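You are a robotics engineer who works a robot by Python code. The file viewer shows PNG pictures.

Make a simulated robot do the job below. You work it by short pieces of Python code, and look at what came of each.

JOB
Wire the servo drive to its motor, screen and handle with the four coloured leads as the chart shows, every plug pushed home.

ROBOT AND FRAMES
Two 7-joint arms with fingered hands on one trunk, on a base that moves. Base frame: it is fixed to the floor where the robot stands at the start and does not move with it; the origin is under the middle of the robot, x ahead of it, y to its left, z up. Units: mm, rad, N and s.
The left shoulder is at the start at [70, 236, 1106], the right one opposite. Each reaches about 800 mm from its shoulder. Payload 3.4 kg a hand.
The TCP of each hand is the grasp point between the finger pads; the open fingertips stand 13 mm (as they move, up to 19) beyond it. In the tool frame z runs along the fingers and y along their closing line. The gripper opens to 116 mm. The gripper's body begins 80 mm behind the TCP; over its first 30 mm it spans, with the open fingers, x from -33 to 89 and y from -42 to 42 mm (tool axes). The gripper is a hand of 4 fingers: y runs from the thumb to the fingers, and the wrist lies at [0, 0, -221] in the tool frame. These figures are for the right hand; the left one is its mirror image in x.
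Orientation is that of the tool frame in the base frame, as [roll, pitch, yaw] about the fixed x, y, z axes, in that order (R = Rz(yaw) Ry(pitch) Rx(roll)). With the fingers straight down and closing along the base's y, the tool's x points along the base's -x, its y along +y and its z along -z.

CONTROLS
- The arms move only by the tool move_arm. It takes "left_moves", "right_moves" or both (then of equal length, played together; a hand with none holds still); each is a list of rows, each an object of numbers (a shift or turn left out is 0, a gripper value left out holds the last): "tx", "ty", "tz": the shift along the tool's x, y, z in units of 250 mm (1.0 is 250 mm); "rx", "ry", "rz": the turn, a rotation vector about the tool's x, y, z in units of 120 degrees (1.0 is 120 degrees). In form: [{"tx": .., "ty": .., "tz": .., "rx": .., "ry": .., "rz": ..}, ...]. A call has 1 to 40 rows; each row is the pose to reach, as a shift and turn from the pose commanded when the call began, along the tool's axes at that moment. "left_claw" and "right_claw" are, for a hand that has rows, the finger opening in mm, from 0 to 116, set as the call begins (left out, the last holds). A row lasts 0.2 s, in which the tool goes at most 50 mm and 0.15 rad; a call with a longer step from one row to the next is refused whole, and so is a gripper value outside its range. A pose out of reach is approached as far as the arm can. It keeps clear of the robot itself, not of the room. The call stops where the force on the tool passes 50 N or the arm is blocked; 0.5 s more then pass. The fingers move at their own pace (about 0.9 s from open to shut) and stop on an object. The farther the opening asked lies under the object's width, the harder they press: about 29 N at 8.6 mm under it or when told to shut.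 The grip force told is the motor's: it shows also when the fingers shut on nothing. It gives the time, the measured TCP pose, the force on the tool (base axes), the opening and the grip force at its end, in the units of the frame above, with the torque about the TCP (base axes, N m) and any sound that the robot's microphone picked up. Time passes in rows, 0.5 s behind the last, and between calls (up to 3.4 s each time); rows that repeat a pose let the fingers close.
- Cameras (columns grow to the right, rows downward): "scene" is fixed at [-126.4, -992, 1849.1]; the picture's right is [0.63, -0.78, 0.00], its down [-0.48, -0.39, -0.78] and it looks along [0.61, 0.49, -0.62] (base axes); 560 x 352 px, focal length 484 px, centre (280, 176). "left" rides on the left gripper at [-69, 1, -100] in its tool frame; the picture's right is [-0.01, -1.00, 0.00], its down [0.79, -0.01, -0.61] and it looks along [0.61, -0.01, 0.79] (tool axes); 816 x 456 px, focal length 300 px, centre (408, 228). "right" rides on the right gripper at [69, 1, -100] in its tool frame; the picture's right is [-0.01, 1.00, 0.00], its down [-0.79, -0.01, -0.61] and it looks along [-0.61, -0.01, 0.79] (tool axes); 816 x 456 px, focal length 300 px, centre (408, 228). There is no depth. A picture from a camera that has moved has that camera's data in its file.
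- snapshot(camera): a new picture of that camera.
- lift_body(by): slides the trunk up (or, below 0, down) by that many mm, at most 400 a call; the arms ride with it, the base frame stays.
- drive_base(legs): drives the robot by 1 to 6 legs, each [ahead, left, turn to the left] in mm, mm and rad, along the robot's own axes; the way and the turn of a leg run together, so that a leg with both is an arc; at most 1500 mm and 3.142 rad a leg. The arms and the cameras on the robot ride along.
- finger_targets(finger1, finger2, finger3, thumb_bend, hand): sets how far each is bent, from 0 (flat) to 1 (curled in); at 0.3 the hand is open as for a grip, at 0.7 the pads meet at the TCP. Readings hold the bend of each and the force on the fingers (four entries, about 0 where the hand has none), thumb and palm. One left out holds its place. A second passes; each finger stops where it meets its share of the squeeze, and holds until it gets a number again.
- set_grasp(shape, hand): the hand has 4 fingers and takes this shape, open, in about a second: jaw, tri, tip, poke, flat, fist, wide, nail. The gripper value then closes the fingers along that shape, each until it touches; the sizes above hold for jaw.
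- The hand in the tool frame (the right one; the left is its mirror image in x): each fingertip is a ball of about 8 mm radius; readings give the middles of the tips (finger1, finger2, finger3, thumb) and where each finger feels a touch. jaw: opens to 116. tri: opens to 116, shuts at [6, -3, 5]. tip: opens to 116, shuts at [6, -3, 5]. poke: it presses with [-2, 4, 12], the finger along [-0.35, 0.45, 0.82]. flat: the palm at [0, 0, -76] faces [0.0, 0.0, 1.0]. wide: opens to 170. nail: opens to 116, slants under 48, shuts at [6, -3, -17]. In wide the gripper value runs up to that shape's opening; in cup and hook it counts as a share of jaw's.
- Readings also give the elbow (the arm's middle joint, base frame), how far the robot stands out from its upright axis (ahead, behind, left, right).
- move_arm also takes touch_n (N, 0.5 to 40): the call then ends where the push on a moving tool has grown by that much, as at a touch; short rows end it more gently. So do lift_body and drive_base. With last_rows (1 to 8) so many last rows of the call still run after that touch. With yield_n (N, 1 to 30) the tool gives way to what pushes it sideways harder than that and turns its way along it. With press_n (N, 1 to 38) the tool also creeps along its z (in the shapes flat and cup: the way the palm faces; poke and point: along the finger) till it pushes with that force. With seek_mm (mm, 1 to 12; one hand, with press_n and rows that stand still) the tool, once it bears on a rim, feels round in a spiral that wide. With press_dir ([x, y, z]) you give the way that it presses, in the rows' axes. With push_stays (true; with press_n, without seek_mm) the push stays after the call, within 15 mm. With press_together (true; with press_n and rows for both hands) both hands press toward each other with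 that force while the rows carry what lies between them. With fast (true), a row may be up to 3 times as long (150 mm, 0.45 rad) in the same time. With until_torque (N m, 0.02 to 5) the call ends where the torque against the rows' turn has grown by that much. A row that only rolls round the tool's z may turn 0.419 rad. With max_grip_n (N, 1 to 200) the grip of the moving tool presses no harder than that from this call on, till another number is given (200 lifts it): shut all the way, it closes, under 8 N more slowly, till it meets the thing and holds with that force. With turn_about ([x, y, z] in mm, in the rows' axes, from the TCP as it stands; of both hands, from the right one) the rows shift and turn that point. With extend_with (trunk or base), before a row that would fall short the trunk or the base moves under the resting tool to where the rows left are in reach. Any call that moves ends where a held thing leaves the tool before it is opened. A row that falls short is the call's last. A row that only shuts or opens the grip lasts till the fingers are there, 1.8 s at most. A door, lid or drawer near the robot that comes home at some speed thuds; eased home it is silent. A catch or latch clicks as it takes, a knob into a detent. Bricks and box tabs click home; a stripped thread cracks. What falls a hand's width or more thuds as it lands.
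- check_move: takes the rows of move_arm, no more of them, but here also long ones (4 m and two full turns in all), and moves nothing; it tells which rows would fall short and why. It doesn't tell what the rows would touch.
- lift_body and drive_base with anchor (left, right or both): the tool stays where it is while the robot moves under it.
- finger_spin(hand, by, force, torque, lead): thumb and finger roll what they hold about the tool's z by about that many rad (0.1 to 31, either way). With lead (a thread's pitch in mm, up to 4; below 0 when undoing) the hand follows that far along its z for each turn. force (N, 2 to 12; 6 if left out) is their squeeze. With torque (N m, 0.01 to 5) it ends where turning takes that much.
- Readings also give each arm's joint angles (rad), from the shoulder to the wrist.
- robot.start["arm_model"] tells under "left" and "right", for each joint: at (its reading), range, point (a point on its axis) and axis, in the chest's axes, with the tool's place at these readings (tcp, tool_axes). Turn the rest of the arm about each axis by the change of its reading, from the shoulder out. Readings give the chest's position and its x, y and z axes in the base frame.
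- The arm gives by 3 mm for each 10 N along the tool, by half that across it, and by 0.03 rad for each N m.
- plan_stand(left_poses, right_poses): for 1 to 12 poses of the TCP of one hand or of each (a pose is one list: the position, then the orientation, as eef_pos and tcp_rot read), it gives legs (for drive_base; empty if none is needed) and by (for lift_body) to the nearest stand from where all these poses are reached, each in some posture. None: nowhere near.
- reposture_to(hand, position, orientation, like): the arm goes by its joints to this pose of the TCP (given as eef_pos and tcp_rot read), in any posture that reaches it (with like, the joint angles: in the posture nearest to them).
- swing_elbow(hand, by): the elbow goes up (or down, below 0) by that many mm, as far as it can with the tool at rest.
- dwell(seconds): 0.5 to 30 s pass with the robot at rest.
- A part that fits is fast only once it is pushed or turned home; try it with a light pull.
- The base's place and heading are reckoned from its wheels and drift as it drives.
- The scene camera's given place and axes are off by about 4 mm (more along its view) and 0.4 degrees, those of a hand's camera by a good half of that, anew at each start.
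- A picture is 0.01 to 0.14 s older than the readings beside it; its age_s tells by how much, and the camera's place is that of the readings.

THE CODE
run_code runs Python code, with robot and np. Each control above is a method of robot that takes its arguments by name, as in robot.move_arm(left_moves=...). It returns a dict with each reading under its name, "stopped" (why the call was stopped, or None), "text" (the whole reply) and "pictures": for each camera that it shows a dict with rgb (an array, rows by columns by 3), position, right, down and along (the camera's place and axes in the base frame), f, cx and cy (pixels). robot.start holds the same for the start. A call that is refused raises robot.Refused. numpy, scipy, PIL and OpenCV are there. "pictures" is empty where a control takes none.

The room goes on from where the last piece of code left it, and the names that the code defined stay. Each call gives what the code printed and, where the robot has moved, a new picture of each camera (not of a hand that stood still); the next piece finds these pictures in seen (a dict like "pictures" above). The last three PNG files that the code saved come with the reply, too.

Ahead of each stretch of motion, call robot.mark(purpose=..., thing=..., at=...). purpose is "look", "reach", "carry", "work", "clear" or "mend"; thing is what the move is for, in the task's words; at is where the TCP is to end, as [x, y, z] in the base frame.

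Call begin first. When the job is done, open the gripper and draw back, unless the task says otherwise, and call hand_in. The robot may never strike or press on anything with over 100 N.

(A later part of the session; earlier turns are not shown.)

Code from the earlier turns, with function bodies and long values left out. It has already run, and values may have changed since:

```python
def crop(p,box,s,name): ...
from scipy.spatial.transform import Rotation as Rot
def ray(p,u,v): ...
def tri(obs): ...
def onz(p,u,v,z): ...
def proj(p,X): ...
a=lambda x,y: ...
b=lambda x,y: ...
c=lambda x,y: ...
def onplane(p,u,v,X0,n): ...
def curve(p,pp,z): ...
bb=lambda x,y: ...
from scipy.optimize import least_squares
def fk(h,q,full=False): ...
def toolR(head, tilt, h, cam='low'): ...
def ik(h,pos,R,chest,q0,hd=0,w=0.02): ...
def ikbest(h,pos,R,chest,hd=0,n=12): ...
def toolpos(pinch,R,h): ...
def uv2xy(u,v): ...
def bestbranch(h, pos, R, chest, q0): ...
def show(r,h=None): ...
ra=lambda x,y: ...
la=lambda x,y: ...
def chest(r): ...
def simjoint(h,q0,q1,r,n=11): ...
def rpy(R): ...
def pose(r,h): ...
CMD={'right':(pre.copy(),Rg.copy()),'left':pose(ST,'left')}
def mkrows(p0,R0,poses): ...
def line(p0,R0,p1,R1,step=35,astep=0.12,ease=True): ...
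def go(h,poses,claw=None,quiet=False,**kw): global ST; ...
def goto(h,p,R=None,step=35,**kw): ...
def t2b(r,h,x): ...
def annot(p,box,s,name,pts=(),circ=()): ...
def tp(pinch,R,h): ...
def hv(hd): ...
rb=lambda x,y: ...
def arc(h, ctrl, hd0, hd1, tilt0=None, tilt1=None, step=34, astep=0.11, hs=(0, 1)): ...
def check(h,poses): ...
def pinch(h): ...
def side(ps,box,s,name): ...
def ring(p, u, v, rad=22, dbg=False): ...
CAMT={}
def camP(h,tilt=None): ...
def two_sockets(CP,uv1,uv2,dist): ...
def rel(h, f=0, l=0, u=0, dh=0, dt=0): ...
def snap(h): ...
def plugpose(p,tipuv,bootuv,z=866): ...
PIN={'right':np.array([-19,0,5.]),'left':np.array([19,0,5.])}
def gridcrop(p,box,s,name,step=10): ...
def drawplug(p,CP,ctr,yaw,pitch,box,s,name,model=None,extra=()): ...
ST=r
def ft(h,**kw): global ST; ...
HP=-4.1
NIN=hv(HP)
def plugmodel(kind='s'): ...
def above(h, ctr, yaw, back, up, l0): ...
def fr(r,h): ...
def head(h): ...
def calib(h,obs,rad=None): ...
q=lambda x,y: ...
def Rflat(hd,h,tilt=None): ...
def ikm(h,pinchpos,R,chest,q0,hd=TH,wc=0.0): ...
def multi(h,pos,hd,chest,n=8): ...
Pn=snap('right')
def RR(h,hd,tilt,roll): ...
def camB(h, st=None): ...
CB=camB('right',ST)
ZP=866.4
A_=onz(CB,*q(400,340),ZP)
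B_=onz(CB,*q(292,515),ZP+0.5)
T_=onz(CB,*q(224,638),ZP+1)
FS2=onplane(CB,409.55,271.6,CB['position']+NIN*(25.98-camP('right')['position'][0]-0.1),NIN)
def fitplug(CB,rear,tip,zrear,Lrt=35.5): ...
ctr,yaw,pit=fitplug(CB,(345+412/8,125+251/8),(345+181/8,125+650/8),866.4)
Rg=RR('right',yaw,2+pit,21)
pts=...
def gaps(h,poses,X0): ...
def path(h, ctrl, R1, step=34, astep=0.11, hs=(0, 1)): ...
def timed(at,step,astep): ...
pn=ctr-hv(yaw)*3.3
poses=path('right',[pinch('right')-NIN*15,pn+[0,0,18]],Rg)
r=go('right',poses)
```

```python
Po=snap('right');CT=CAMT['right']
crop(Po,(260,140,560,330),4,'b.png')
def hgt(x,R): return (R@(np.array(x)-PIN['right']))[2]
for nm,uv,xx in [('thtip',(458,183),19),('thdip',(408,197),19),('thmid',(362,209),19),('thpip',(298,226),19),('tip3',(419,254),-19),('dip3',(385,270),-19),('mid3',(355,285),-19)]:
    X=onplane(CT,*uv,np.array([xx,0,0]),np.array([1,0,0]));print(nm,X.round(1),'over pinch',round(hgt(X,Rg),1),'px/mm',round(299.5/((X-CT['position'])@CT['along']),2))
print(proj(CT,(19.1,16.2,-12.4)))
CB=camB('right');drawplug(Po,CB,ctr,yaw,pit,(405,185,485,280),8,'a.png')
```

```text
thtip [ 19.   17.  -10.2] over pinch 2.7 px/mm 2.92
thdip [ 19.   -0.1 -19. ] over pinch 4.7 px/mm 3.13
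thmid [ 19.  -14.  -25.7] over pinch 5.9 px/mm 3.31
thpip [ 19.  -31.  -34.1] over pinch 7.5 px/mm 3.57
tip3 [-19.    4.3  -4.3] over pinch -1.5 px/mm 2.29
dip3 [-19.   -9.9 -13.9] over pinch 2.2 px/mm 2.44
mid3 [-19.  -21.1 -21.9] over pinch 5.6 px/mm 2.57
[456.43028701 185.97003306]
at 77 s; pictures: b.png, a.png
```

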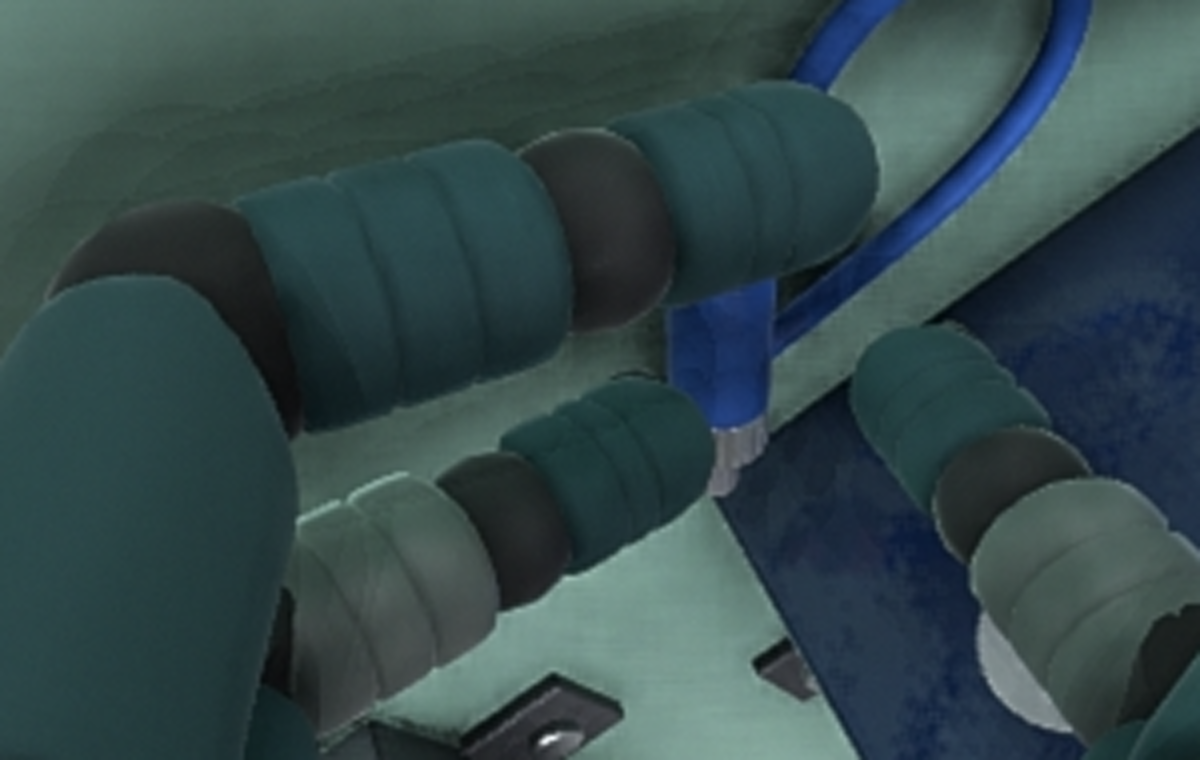

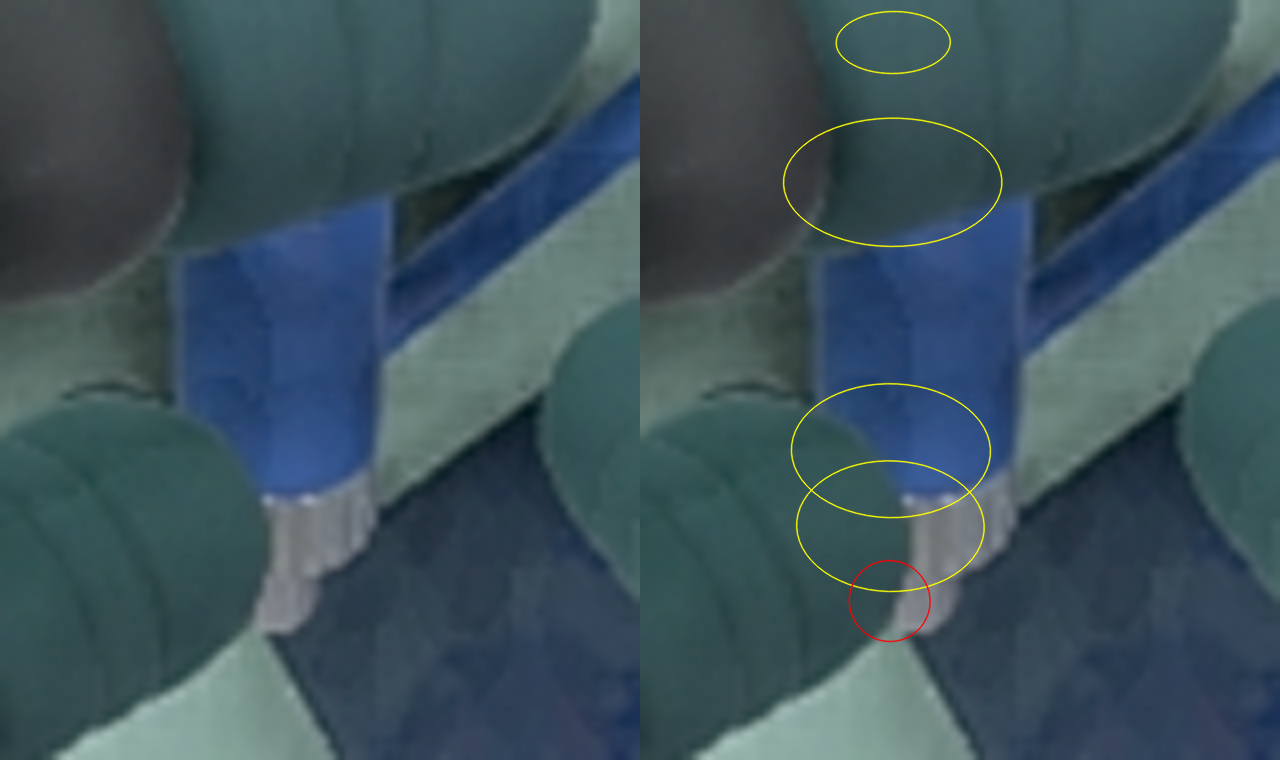

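```python
def shift(h,v): p,R=CMD[h];return (p+np.array(v,float),R)
corr=hv(yaw+90)*1.6-hv(yaw)*1.5
poses=[shift('right',corr*min(1,i/2)+[0,0,-d]) for i,d in enumerate([3,7,10,12,13.5,14.5,15.5,16.3,17.1,17.9,18.7,19.5,20.3],1)]
r=go('right',poses,touch_n=2,quiet=True);fr(r,'right');print(r['right_finger forces'],r.get('right_touch'))
Pp=snap('right')
side([Po,Pp],(395,195,515,300),6,'a.png')
```

```text
t 79.5 stopped in row 12 (right hand): the force on the tool changed by as much as was asked; the commanded pose now lies on the row's line, as far along as the tool got F [0.1, 2.4] tips [[-19.1, 36.6, 3.8], [-19.5, 5.0, -4.5]] touch [None, [-14.3, 7.1, 3.9]] wrist [-0.4, 0.9, 1.3] pinch [ 814.4 -447.8  867.6]
[0.1, 0.1, 2.4, 0.1, 0.1, 0.0] [None, None, [-14.3, 7.1, 3.9], None]
at 79 s; pictures: scene, right, a.png
```

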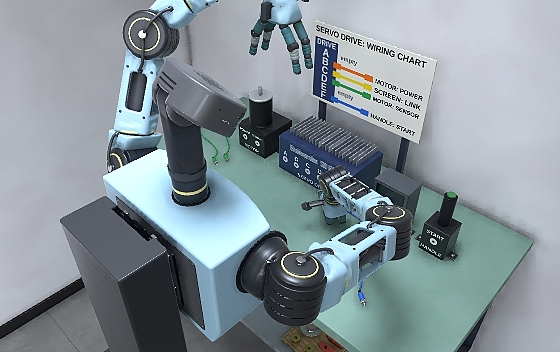

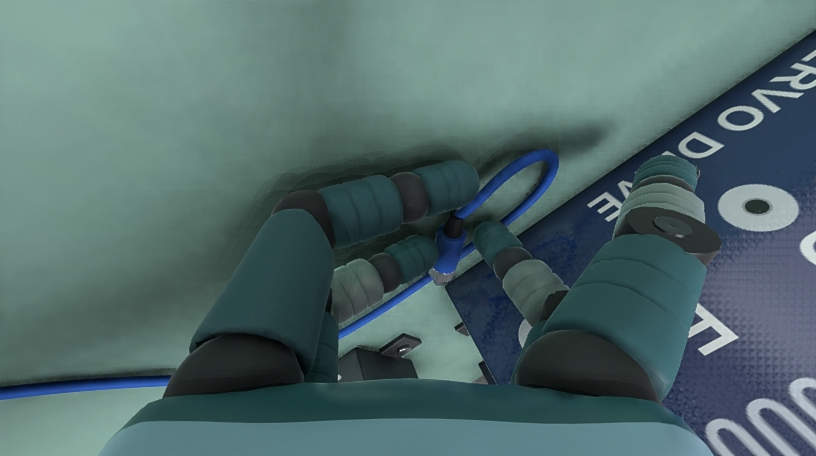

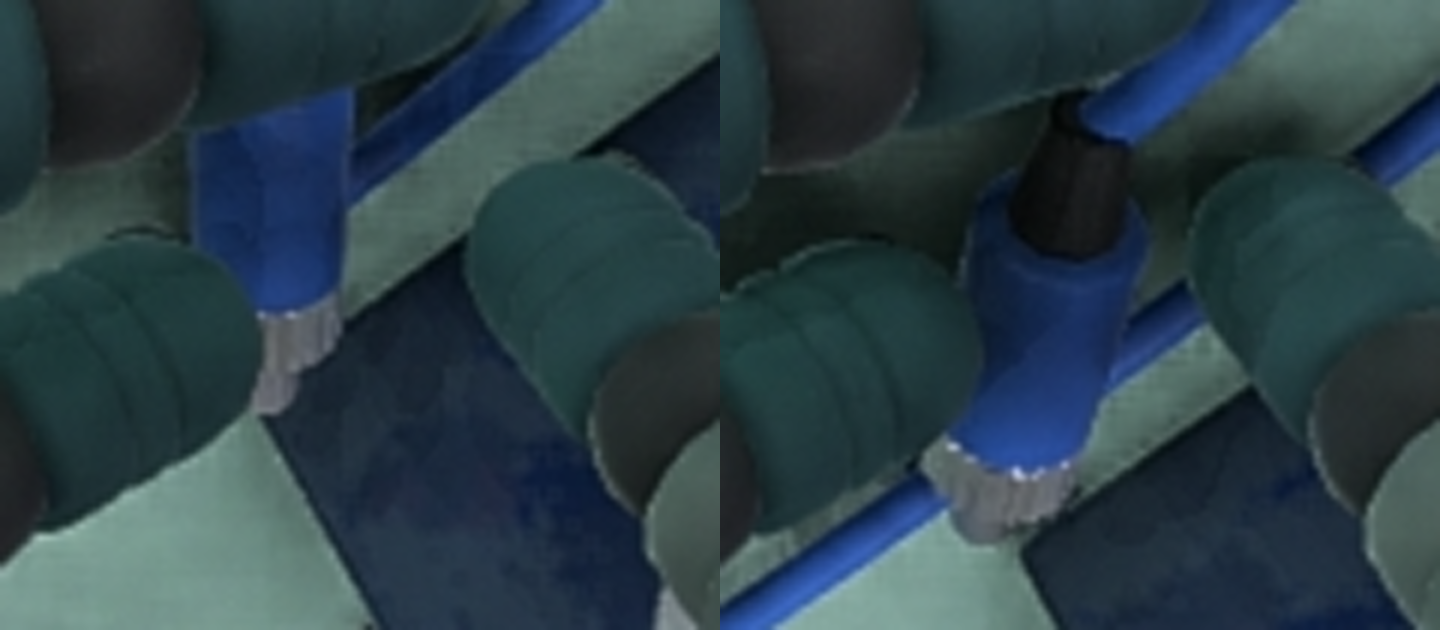

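```python
Pp=snap('right');CB=camB('right',ST)
ctr,yaw2,pit2=fitplug(CB,(395+(1057-720)/6,195+236/6),(395+(981-720)/6,195+514/6),866.2);print(ctr,yaw2,pit2)
for i in (1,2): 
    X=t2b(ST,'right',ST['right_fingertips'][i]);d=X-ctr;print(X.round(1),'f,l,u',round(d@hv(yaw2),1),round(d@hv(yaw2+90),1),round(d[2],1))
drawplug(Pp,CB,ctr,yaw2,pit2,(410,200,490,295),8,'a.png')
```

```text
[ 815.49676765 -451.48309952  865.91437584] -41.35055986278377 -1.52962642821721
[ 824.9 -434.7  870.2] f,l,u -4.0 18.8 4.3
[ 804.8 -460.2  866.6] f,l,u -2.2 -13.6 0.7
at 79 s; pictures: a.png
```

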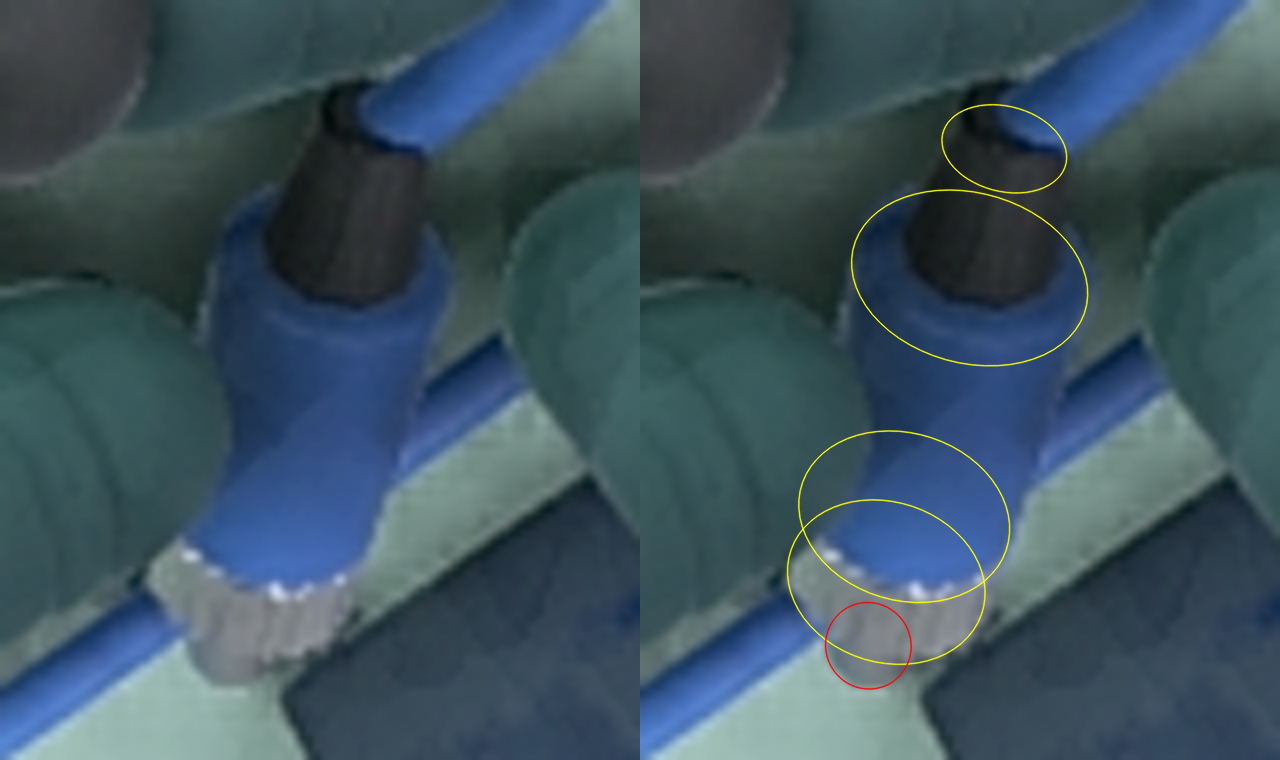

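```python
p,R=CMD['right'];b3=p+R@np.array([-19.5,5,-4.5])
R2=RR('right',-40.5,2.5,20.5);pe=b3+[0,0,-0.3]-R2@np.array([-19.5,5,-4.5])
r=go('right',line(p,R,pe,R2,astep=0.06),quiet=True);fr(r,'right')
Pq=snap('right')
ft('right',finger2=0.62);Pr=snap('right')
side([Pq,Pr],(410,200,500,295),8,'a.png')
```

```text
t 80.6 None F [0.1, 2.5] tips [[-19.1, 36.6, 3.8], [-19.5, 5.0, -4.5]] touch [None, [-13.6, 6.9, 3.4]] wrist [0.8, -0.9, 2.1] pinch [ 814.9 -450.1  868.3]
t 82.0 bend [0.05, 0.56, 0.78, 0.9] F [3.9, 1.3] tips [[-18.6, 28.5, 4.8], [-18.6, 3.8, -4.2]] touch [[-15.3, 29.4, 11.8], [-17.1, 7.2, 0.4]] wrist [-0.1, 0.6, 4.0] None
at 82 s; pictures: scene, right, a.png
```

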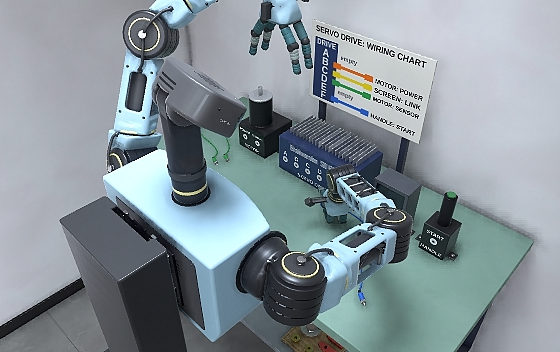

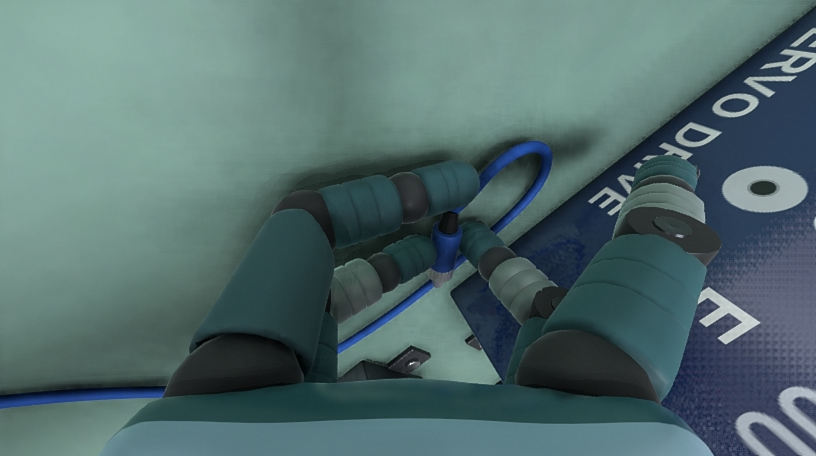

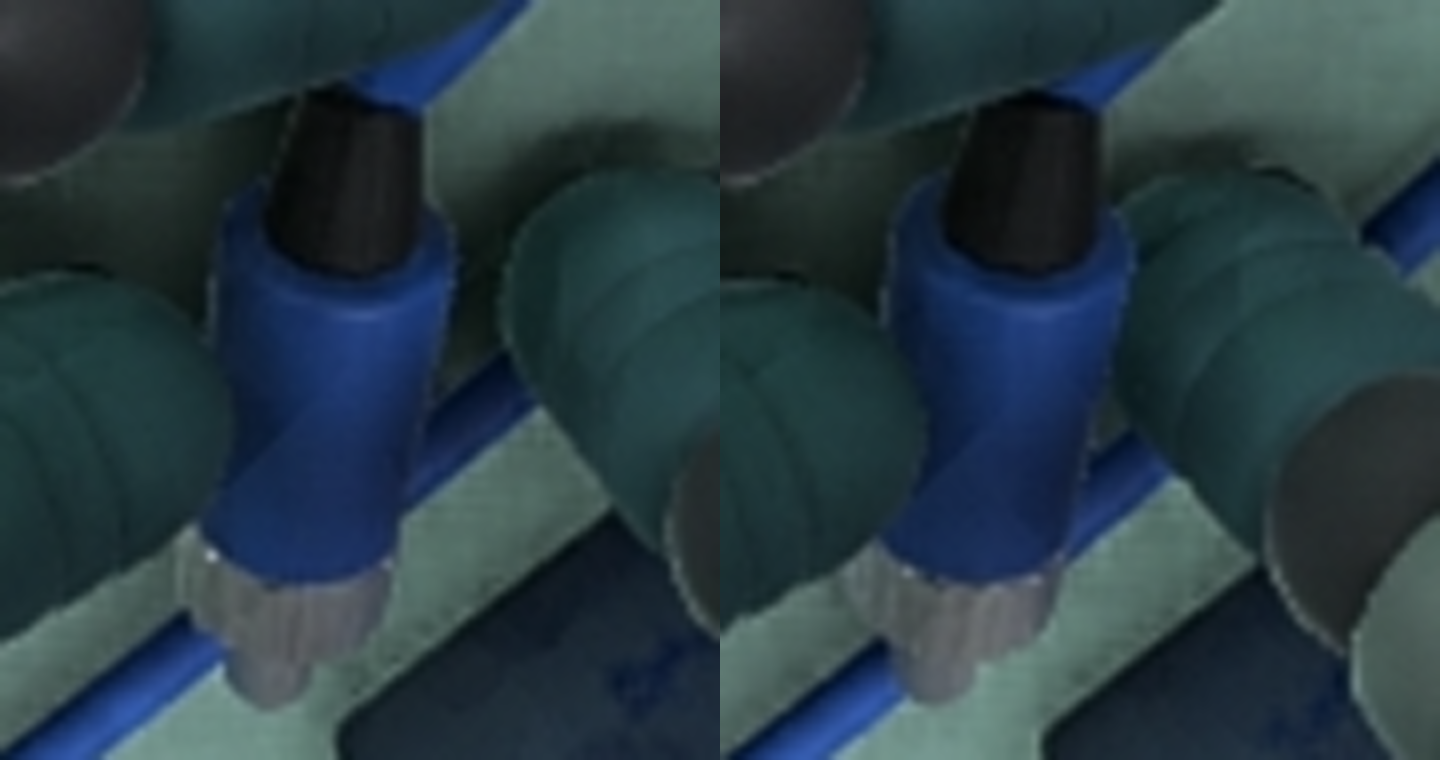

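```python
r=go('right',[shift('right',(0,0,1.5))],max_grip_n=20,quiet=True);fr(r,'right')
ft('right',finger2=0.68)
if min(ST['right_finger forces'][1:3])>2:
    robot.mark(purpose='carry',thing='blue lead, first plug to drive socket F',at=[815,-458,912])
    r=go('right',[shift('right',-NIN*0.6*d+[0,0,d]) for d in (4,10,16)],quiet=True);fr(r,'right')
Ps=snap('right');side([Pr,Ps],(410,200,500,295),8,'a.png')
```

```text
t 83.1 None F [2.9, 0.8] tips [[-18.6, 28.5, 4.8], [-18.6, 3.8, -4.2]] touch [[-15.7, 27.5, 11.0], [-18.8, 10.7, -1.1]] wrist [-0.7, 0.8, 2.1] pinch [ 814.6 -448.1  868.9]
t 84.7 bend [0.05, 0.56, 0.78, 0.9] F [4.8, 0.3] tips [[-19.3, 26.8, 5.8], [-19.1, 3.1, -5.6]] touch [[-15.1, 28.6, 13.5], [-19.0, 8.8, -1.7]] wrist [0.6, 1.0, 4.1] None
at 85 s; pictures: scene, a.png
```

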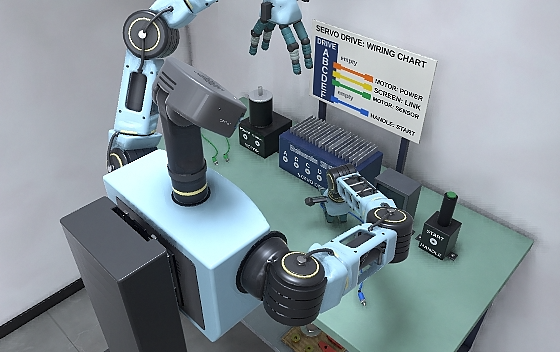

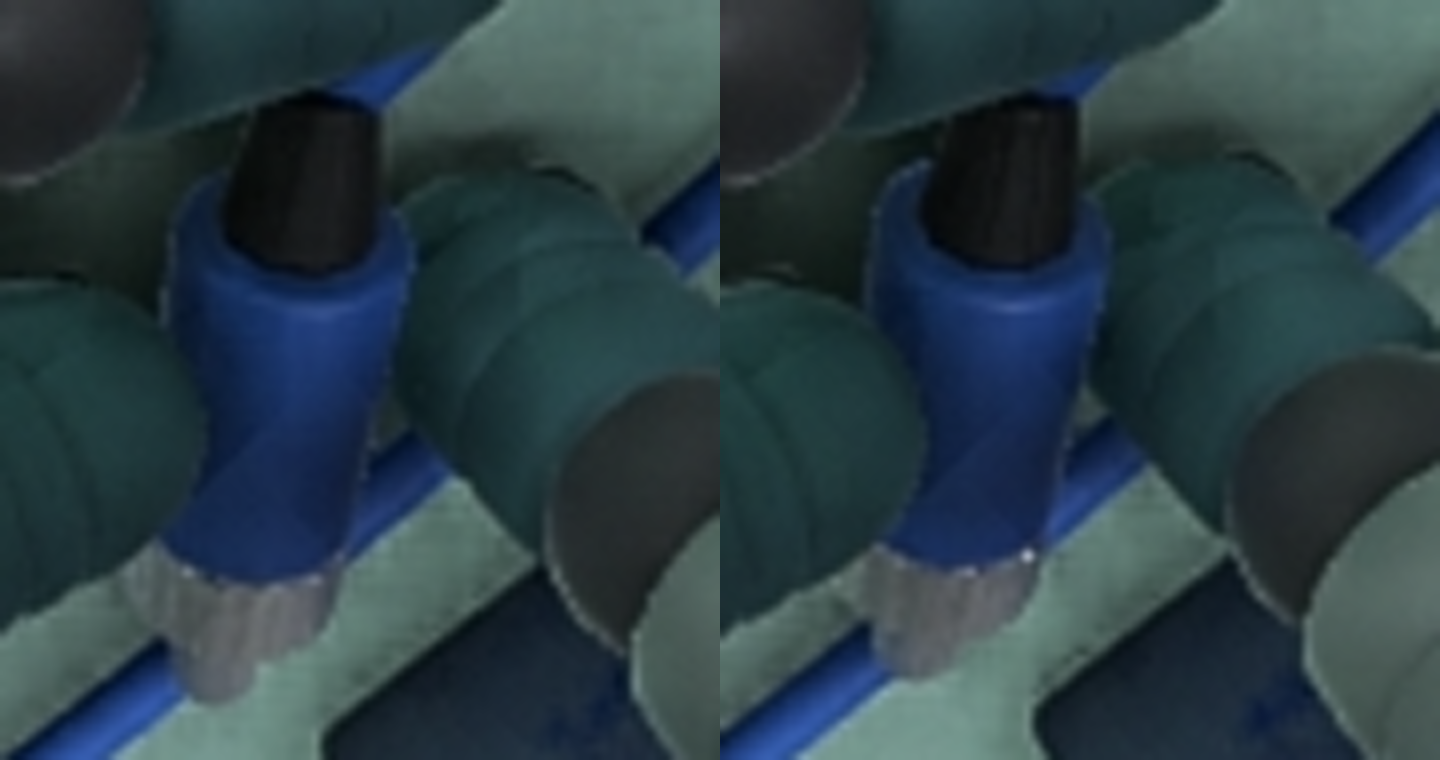

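```python
p,R=CMD['right'];B3=np.array([-19,3.8,-4.8]);b3=p+R@B3
R2=RR('right',-40.5,2.5,27);pe=b3+[0,0,-1.4]-R2@B3
r=go('right',line(p,R,pe,R2,astep=0.04)+[(pe,R2)],quiet=True);fr(r,'right');print(r['right_finger forces'])
Pt=snap('right');side([Ps,Pt],(410,200,500,295),8,'a.png')
```

```text
t 86.2 stopped in row 2 (right hand): the held thing left the tool; the commanded pose is now the measured one F [3.3, 1.8] tips [[-18.8, 26.7, 5.9], [-18.9, 2.9, -4.8]] touch [[-17.1, 22.9, 8.0], [-18.9, 7.8, -0.8]] wrist [0.2, 0.6, 1.3] pinch [ 814.7 -448.8  871.3]
[0.0, 3.3, 1.8, 0.0, 0.0, 0.0]
at 86 s; pictures: scene, a.png
```

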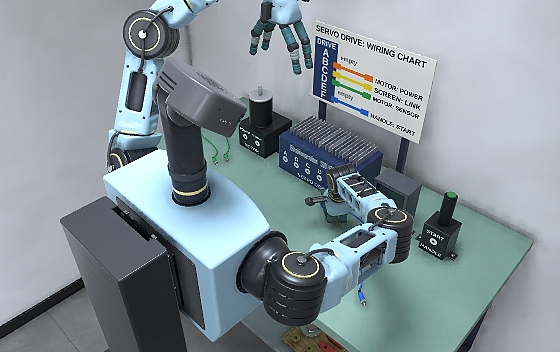

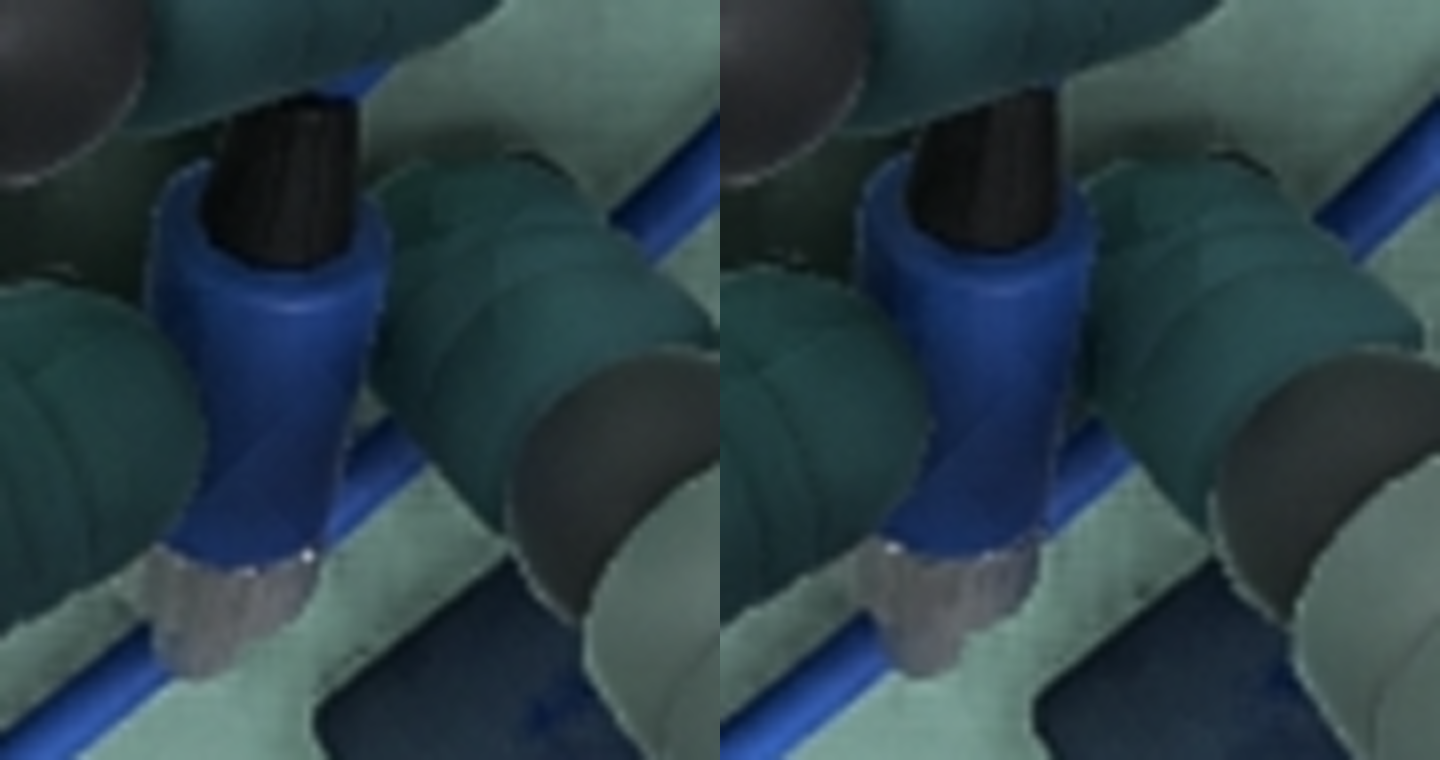

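```python
def tipz(r,h): return [round(t2b(r,h,r[h+'_fingertips'][i])[2]-860,1) for i in (1,2)]
def angles(h,R=None):
    R=CMD[h][1] if R is None else R
    e=Rot.from_matrix(R@toolR(0,0,h).T).as_euler('ZXY',degrees=True);return e[0],-e[2],e[1]
print(angles('right'),tipz(ST,'right'))
ft('right',finger2=0.525);print(tipz(ST,'right'))
p,R=CMD['right'];b3=p+R@B3
R2=RR('right',-40.5,2.5,26.5)
poses=line(p,R,b3-R2@B3,R2,astep=0.04)+[(b3+[0,0,-d]-R2@B3,R2) for d in (0.7,1.4,2.1,2.8,3.5,4.2)]
r=go('right',poses,touch_n=1.5,quiet=True);fr(r,'right');print(r['right_finger forces'],tipz(r,'right'))
Pu=snap('right')
ft('right',finger2=0.66);print(tipz(ST,'right'));Pv=snap('right')
side([Pu,Pv],(410,200,500,295),8,'a.png')
```

```text
(np.float64(-40.2724198381033), np.float64(2.8239862425246103), np.float64(21.038169452858774)) [np.float64(8.3), np.float64(9.8)]
t 89.1 bend [0.05, 0.52, 0.78, 0.9] F [0.0, 0.1] tips [[-19.2, 34.4, 6.1], [-19.0, 4.5, -5.8]] touch [0, 0] wrist [-0.2, 0.6, 0.1] None
[np.float64(10.1), np.float64(10.4)]
t 92.1 stopped in row 10 (right hand): the force on the tool changed by as much as was asked; the commanded pose now lies on the row's line, as far along as the tool got F [0.0, 3.0] tips [[-19.0, 33.9, 5.5], [-19.0, 4.5, -5.8]] touch [None, [-17.6, 2.0, 2.5]] wrist [0.3, 0.1, 2.8] pinch [ 814.1 -447.5  870.4]
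[0.0, 0.0, 3.0, 0.1, 0.0, 0.0] [np.float64(11.8), np.float64(8.9)]
t 93.5 bend [0.05, 0.57, 0.78, 0.9] F [3.2, 1.7] tips [[-18.9, 27.0, 7.1], [-19.0, 4.3, -5.8]] touch [[-18.4, 22.0, 5.7], [-18.9, 9.9, -2.3]] wrist [-0.3, 0.5, 2.5] None
[np.float64(7.3), np.float64(8.8)]
at 94 s; pictures: scene, right, a.png
```

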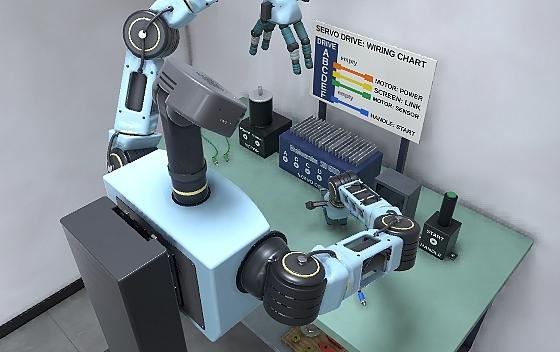

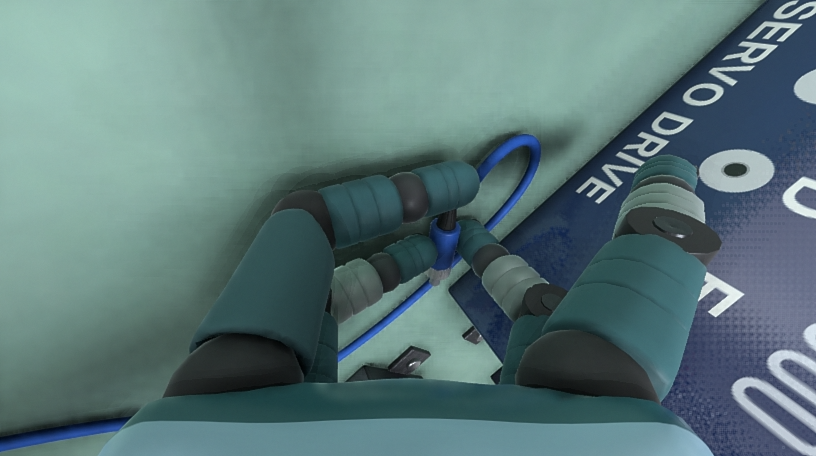

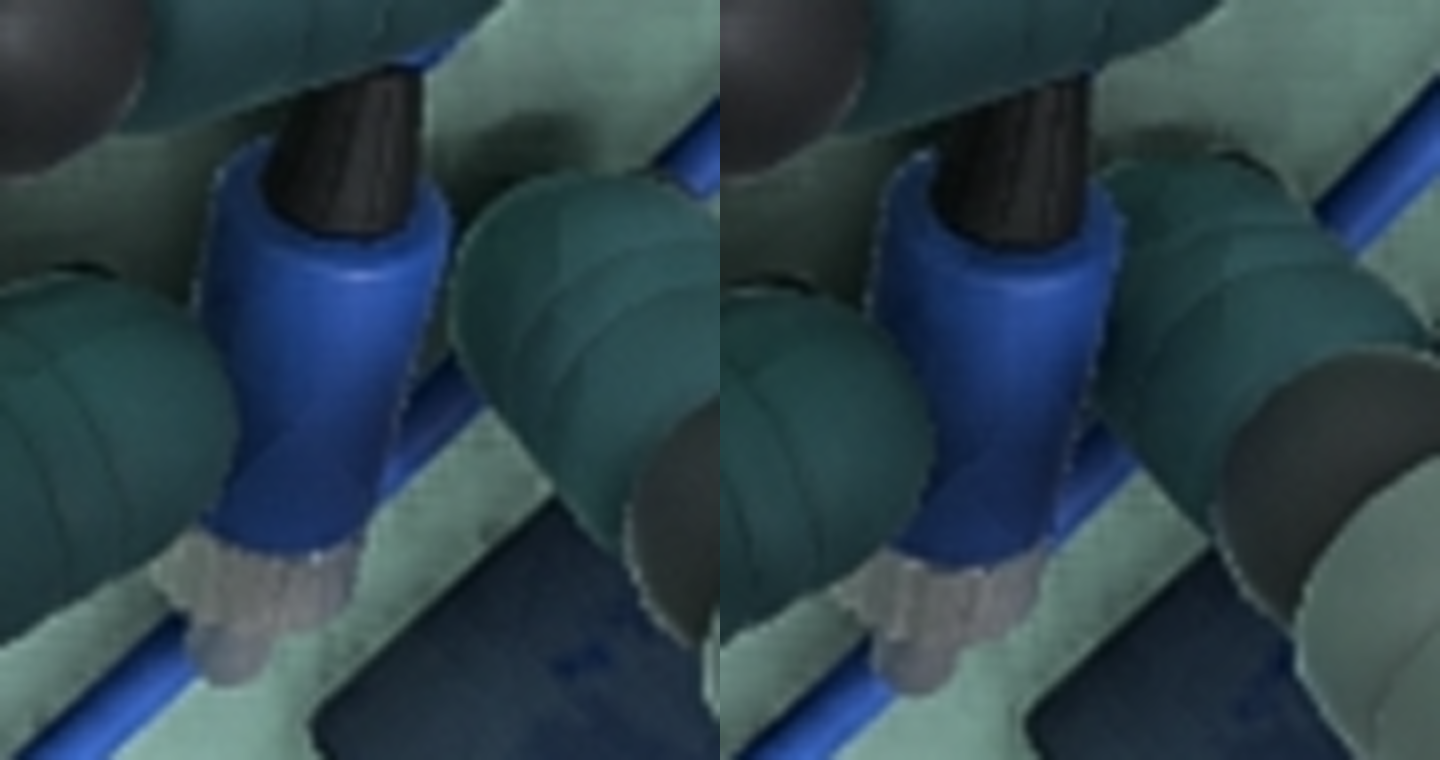

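```python
robot.mark(purpose='carry',thing='blue lead, first plug to drive socket F',at=[815,-458,912])
r=go('right',[shift('right',-NIN*0.6*max(d-3,0)+[0,0,d]) for d in (2,5,10,17)],quiet=True);fr(r,'right')
Pw=snap('right');side([Pv,Pw],(410,200,500,295),8,'a.png')
```

```text
t 95.5 None F [3.7, 3.9] tips [[-19.2, 28.4, 7.0], [-18.7, 5.4, -3.6]] touch [[-18.2, 21.6, 5.1], [-18.8, 10.6, -1.8]] wrist [-0.5, -0.1, 0.8] pinch [ 808.6 -447.6  886.3]
at 96 s; pictures: scene, right, a.png
```

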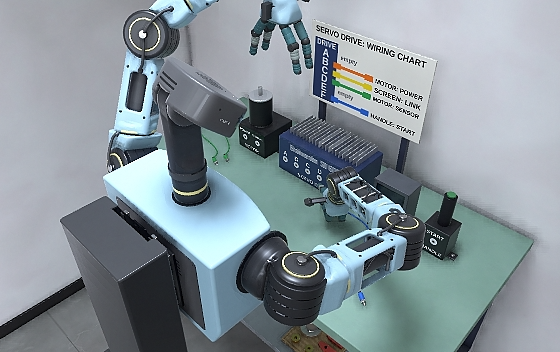

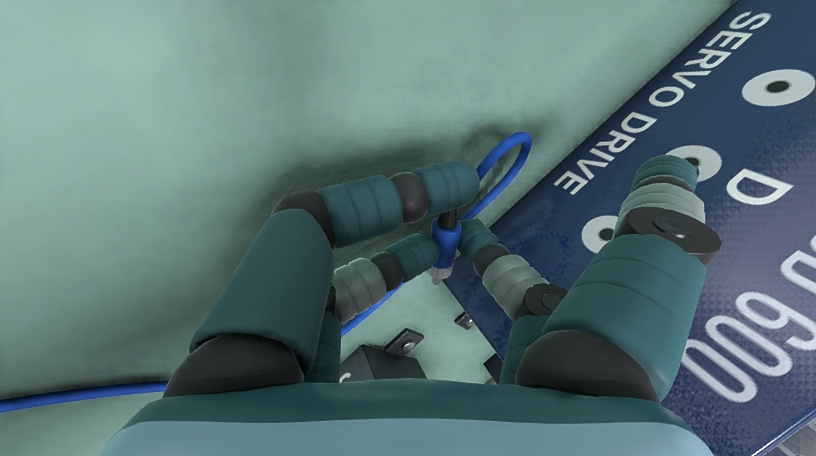

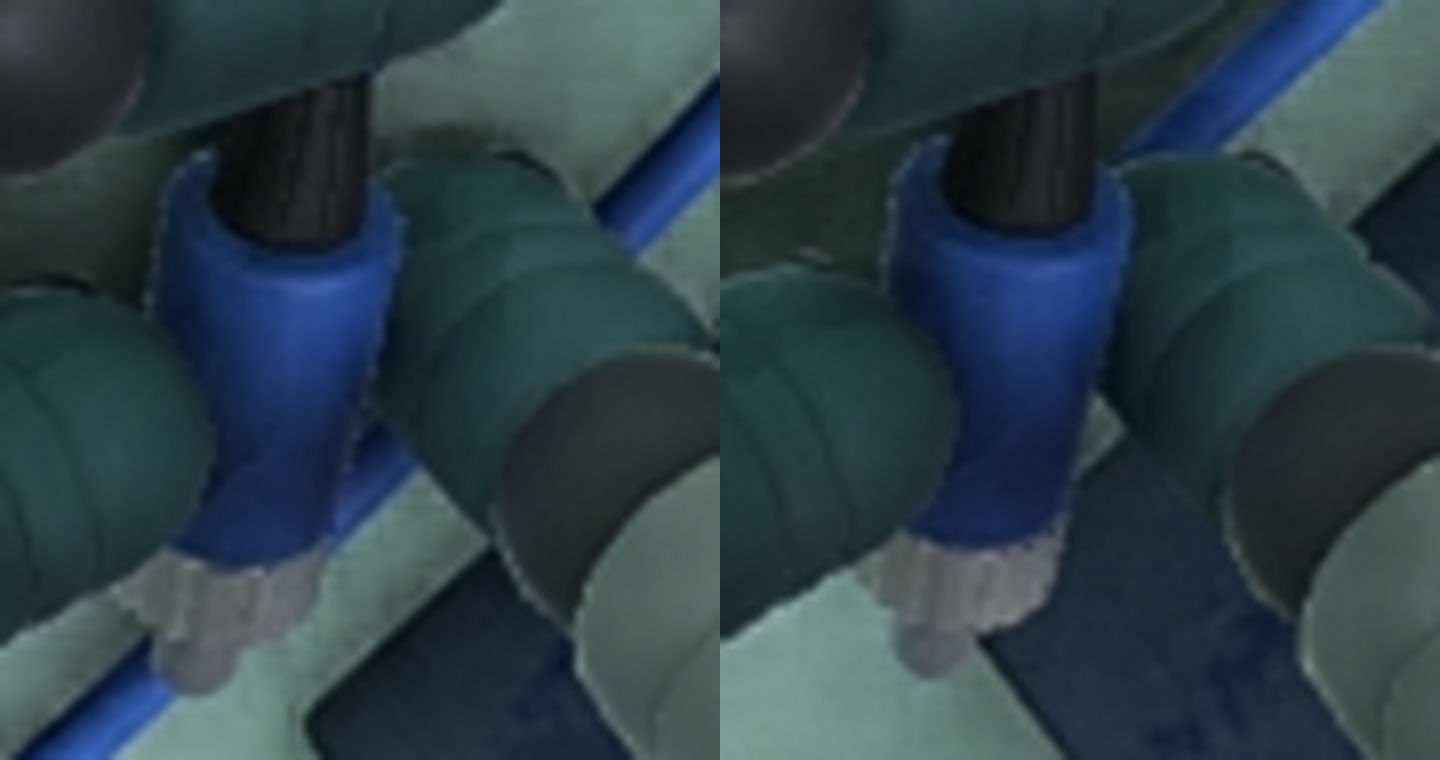

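```python
def inhand(h,rear,tip,axis_pt,Lrt=35.5,sig=0.6):
    # plug pose in the tool frame from the picture's rear face and tip, its axis passing the pinch
    C=CAMT[h];fx=np.array([-1.,0,0]) if h=='right' else np.array([1.,0,0])
    def parts(x):
        ax=fx+np.array([0,x[1],x[2]]);ax/=np.linalg.norm(ax);Pn_=np.array(axis_pt)+[0,x[3],x[4]];A=Pn_-ax*x[0];return A,A+ax*Lrt,ax,Pn_
    def res(x):
        A,T,ax,_=parts(x);return np.r_[(proj(C,A)-rear)/0.5,(proj(C,T)-tip)/0.35,x[3]/sig,x[4]/sig,x[2]/0.15]
    s=least_squares(res,[9,0,0,0,0]);A,T,ax,Pn_=parts(s.x)
    print('rear behind pinch %.1f  dy %.1f deg dz %.1f deg'%(s.x[0],np.degrees(s.x[1]),np.degrees(s.x[2])),'pinch',Pn_.round(1),'tipball',T.round(1),'res',res(s.x).round(1))
    return dict(rear=A,tip=T,ax=ax,pin=Pn_,L=Lrt)
def drawin(p,h,G,box,s,name,model=None):
    ax=G['ax'];yaw=np.degrees(np.arctan2(ax[1],ax[0]));pit=np.degrees(np.arcsin(ax[2]))
    m=model or plugmodel()
    drawplug(p,CAMT[h],G['rear']-ax*m[0][1][0],yaw,pit,box,s,name,model=m)
def handfor(h,G,tip_at,hd,roll,pitch=0):
    # hand pose that puts the plug's tip ball at tip_at, pointing along hd
    R0=RR(h,hd,0,roll);a0=R0@G['ax'];a1=hv(hd)*np.cos(np.radians(pitch))+np.array([0,0,np.sin(np.radians(pitch))])
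    v=np.cross(a0,a1);R=Rot.from_rotvec(v/np.linalg.norm(v)*np.arcsin(np.linalg.norm(v))).as_matrix()@R0
    return np.array(tip_at)-R@G['tip'],R
G=inhand('right',(410+(1013-720)/8,200+212/8),(410+(935-720)/8,200+636/8),(-19,16.3,2.1))
drawin(Pw,'right',G,(410,200,490,295),8,'a.png')
pe,Re=handfor('right',G,FS2-NIN*14.75,HP,0);print(angles('right',Re))
```

```text
rear behind pinch 10.4  dy -3.8 deg dz 3.6 deg pinch [-19.   15.6   2.3] tipball [-44.   14.    3.8] res [ 0.3  0.   0.1  0.  -1.1  0.3  0.4]
(np.float64(-0.3319767240445438), np.float64(3.556011853662521), np.float64(-0.1170091975603681))
at 96 s; pictures: a.png
```

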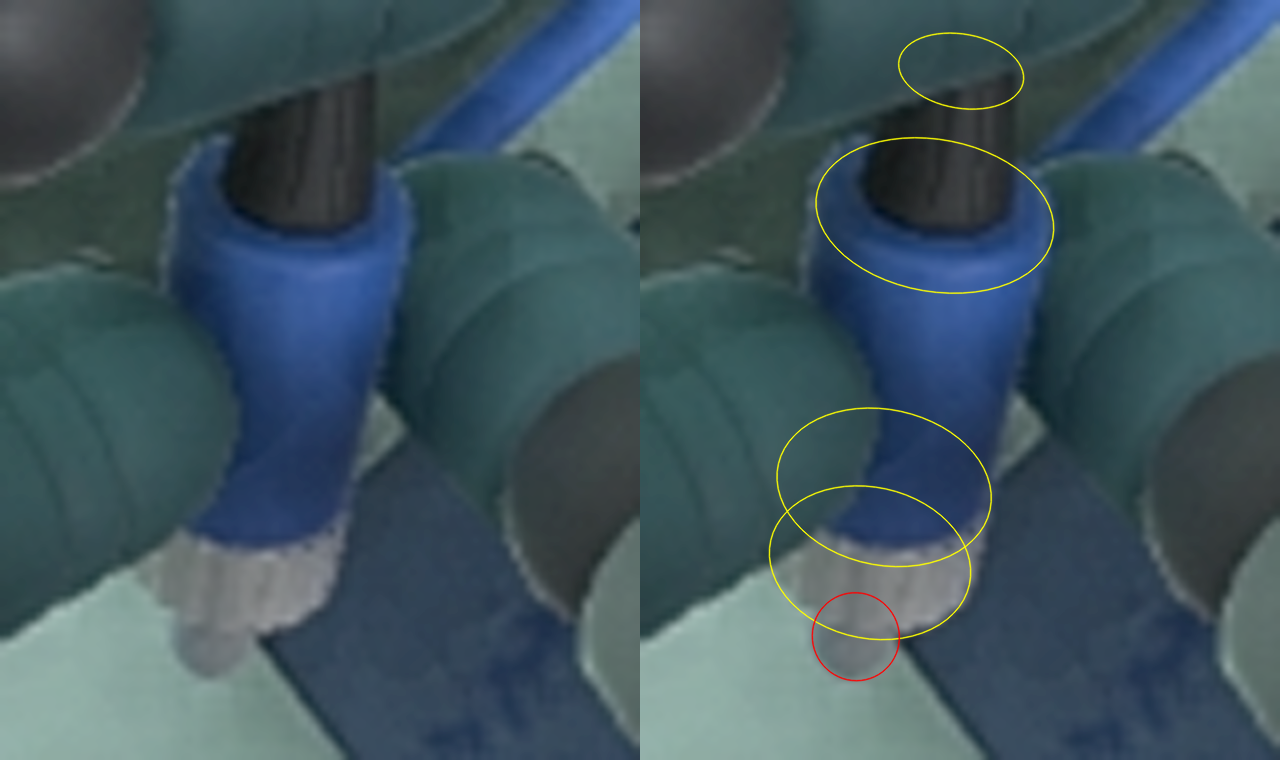

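```python
def plugmodel(kind='s'): return [(-20.0,3.2),(-10.7,6.4),(10.0,6.4),(17.8,6.2)],(24.8,2.75)
G=inhand('right',(410+(1013-720)/8,200+198/8),(410+(935-720)/8,200+636/8),(-19,16.0,2.1))
PIN['right']=G['pin']
pe,Re=handfor('right',G,FS2-NIN*14.75,HP-1,0);print(angles('right',Re))
pn=pe+Re@PIN['right']
poses=path('right',[pinch('right')+[-10,0,20],pn-NIN*10,pn],Re,hs=(0,0.9));print(gaps('right',poses,FS2))
r=go('right',poses,quiet=True);fr(r,'right')
Px=snap('right');side([Pw,Px],(400,200,490,330),7,'a.png')
```

```text
rear behind pinch 11.2  dy -3.8 deg dz 2.1 deg pinch [-19.   15.5   2.2] tipball [-43.2  13.9   3.1] res [ 0.2  0.   0.1  0.  -0.8  0.2  0.2]
(np.float64(-1.2648695571769855), np.float64(2.1165846336080514), np.float64(-0.07087199875072482))
[28, 30, 31, 32, 33, 33, 33, 32, 28, 21]
t 98.3 None F [4.1, 4.2] tips [[-18.9, 25.4, 7.5], [-18.9, 4.1, -5.0]] touch [[-18.8, 21.0, 5.3], [-18.5, 10.3, -1.3]] wrist [0.0, -0.2, -0.7] pinch [ 813.6 -439.3  908.6]
at 99 s; pictures: scene, right, a.png
```

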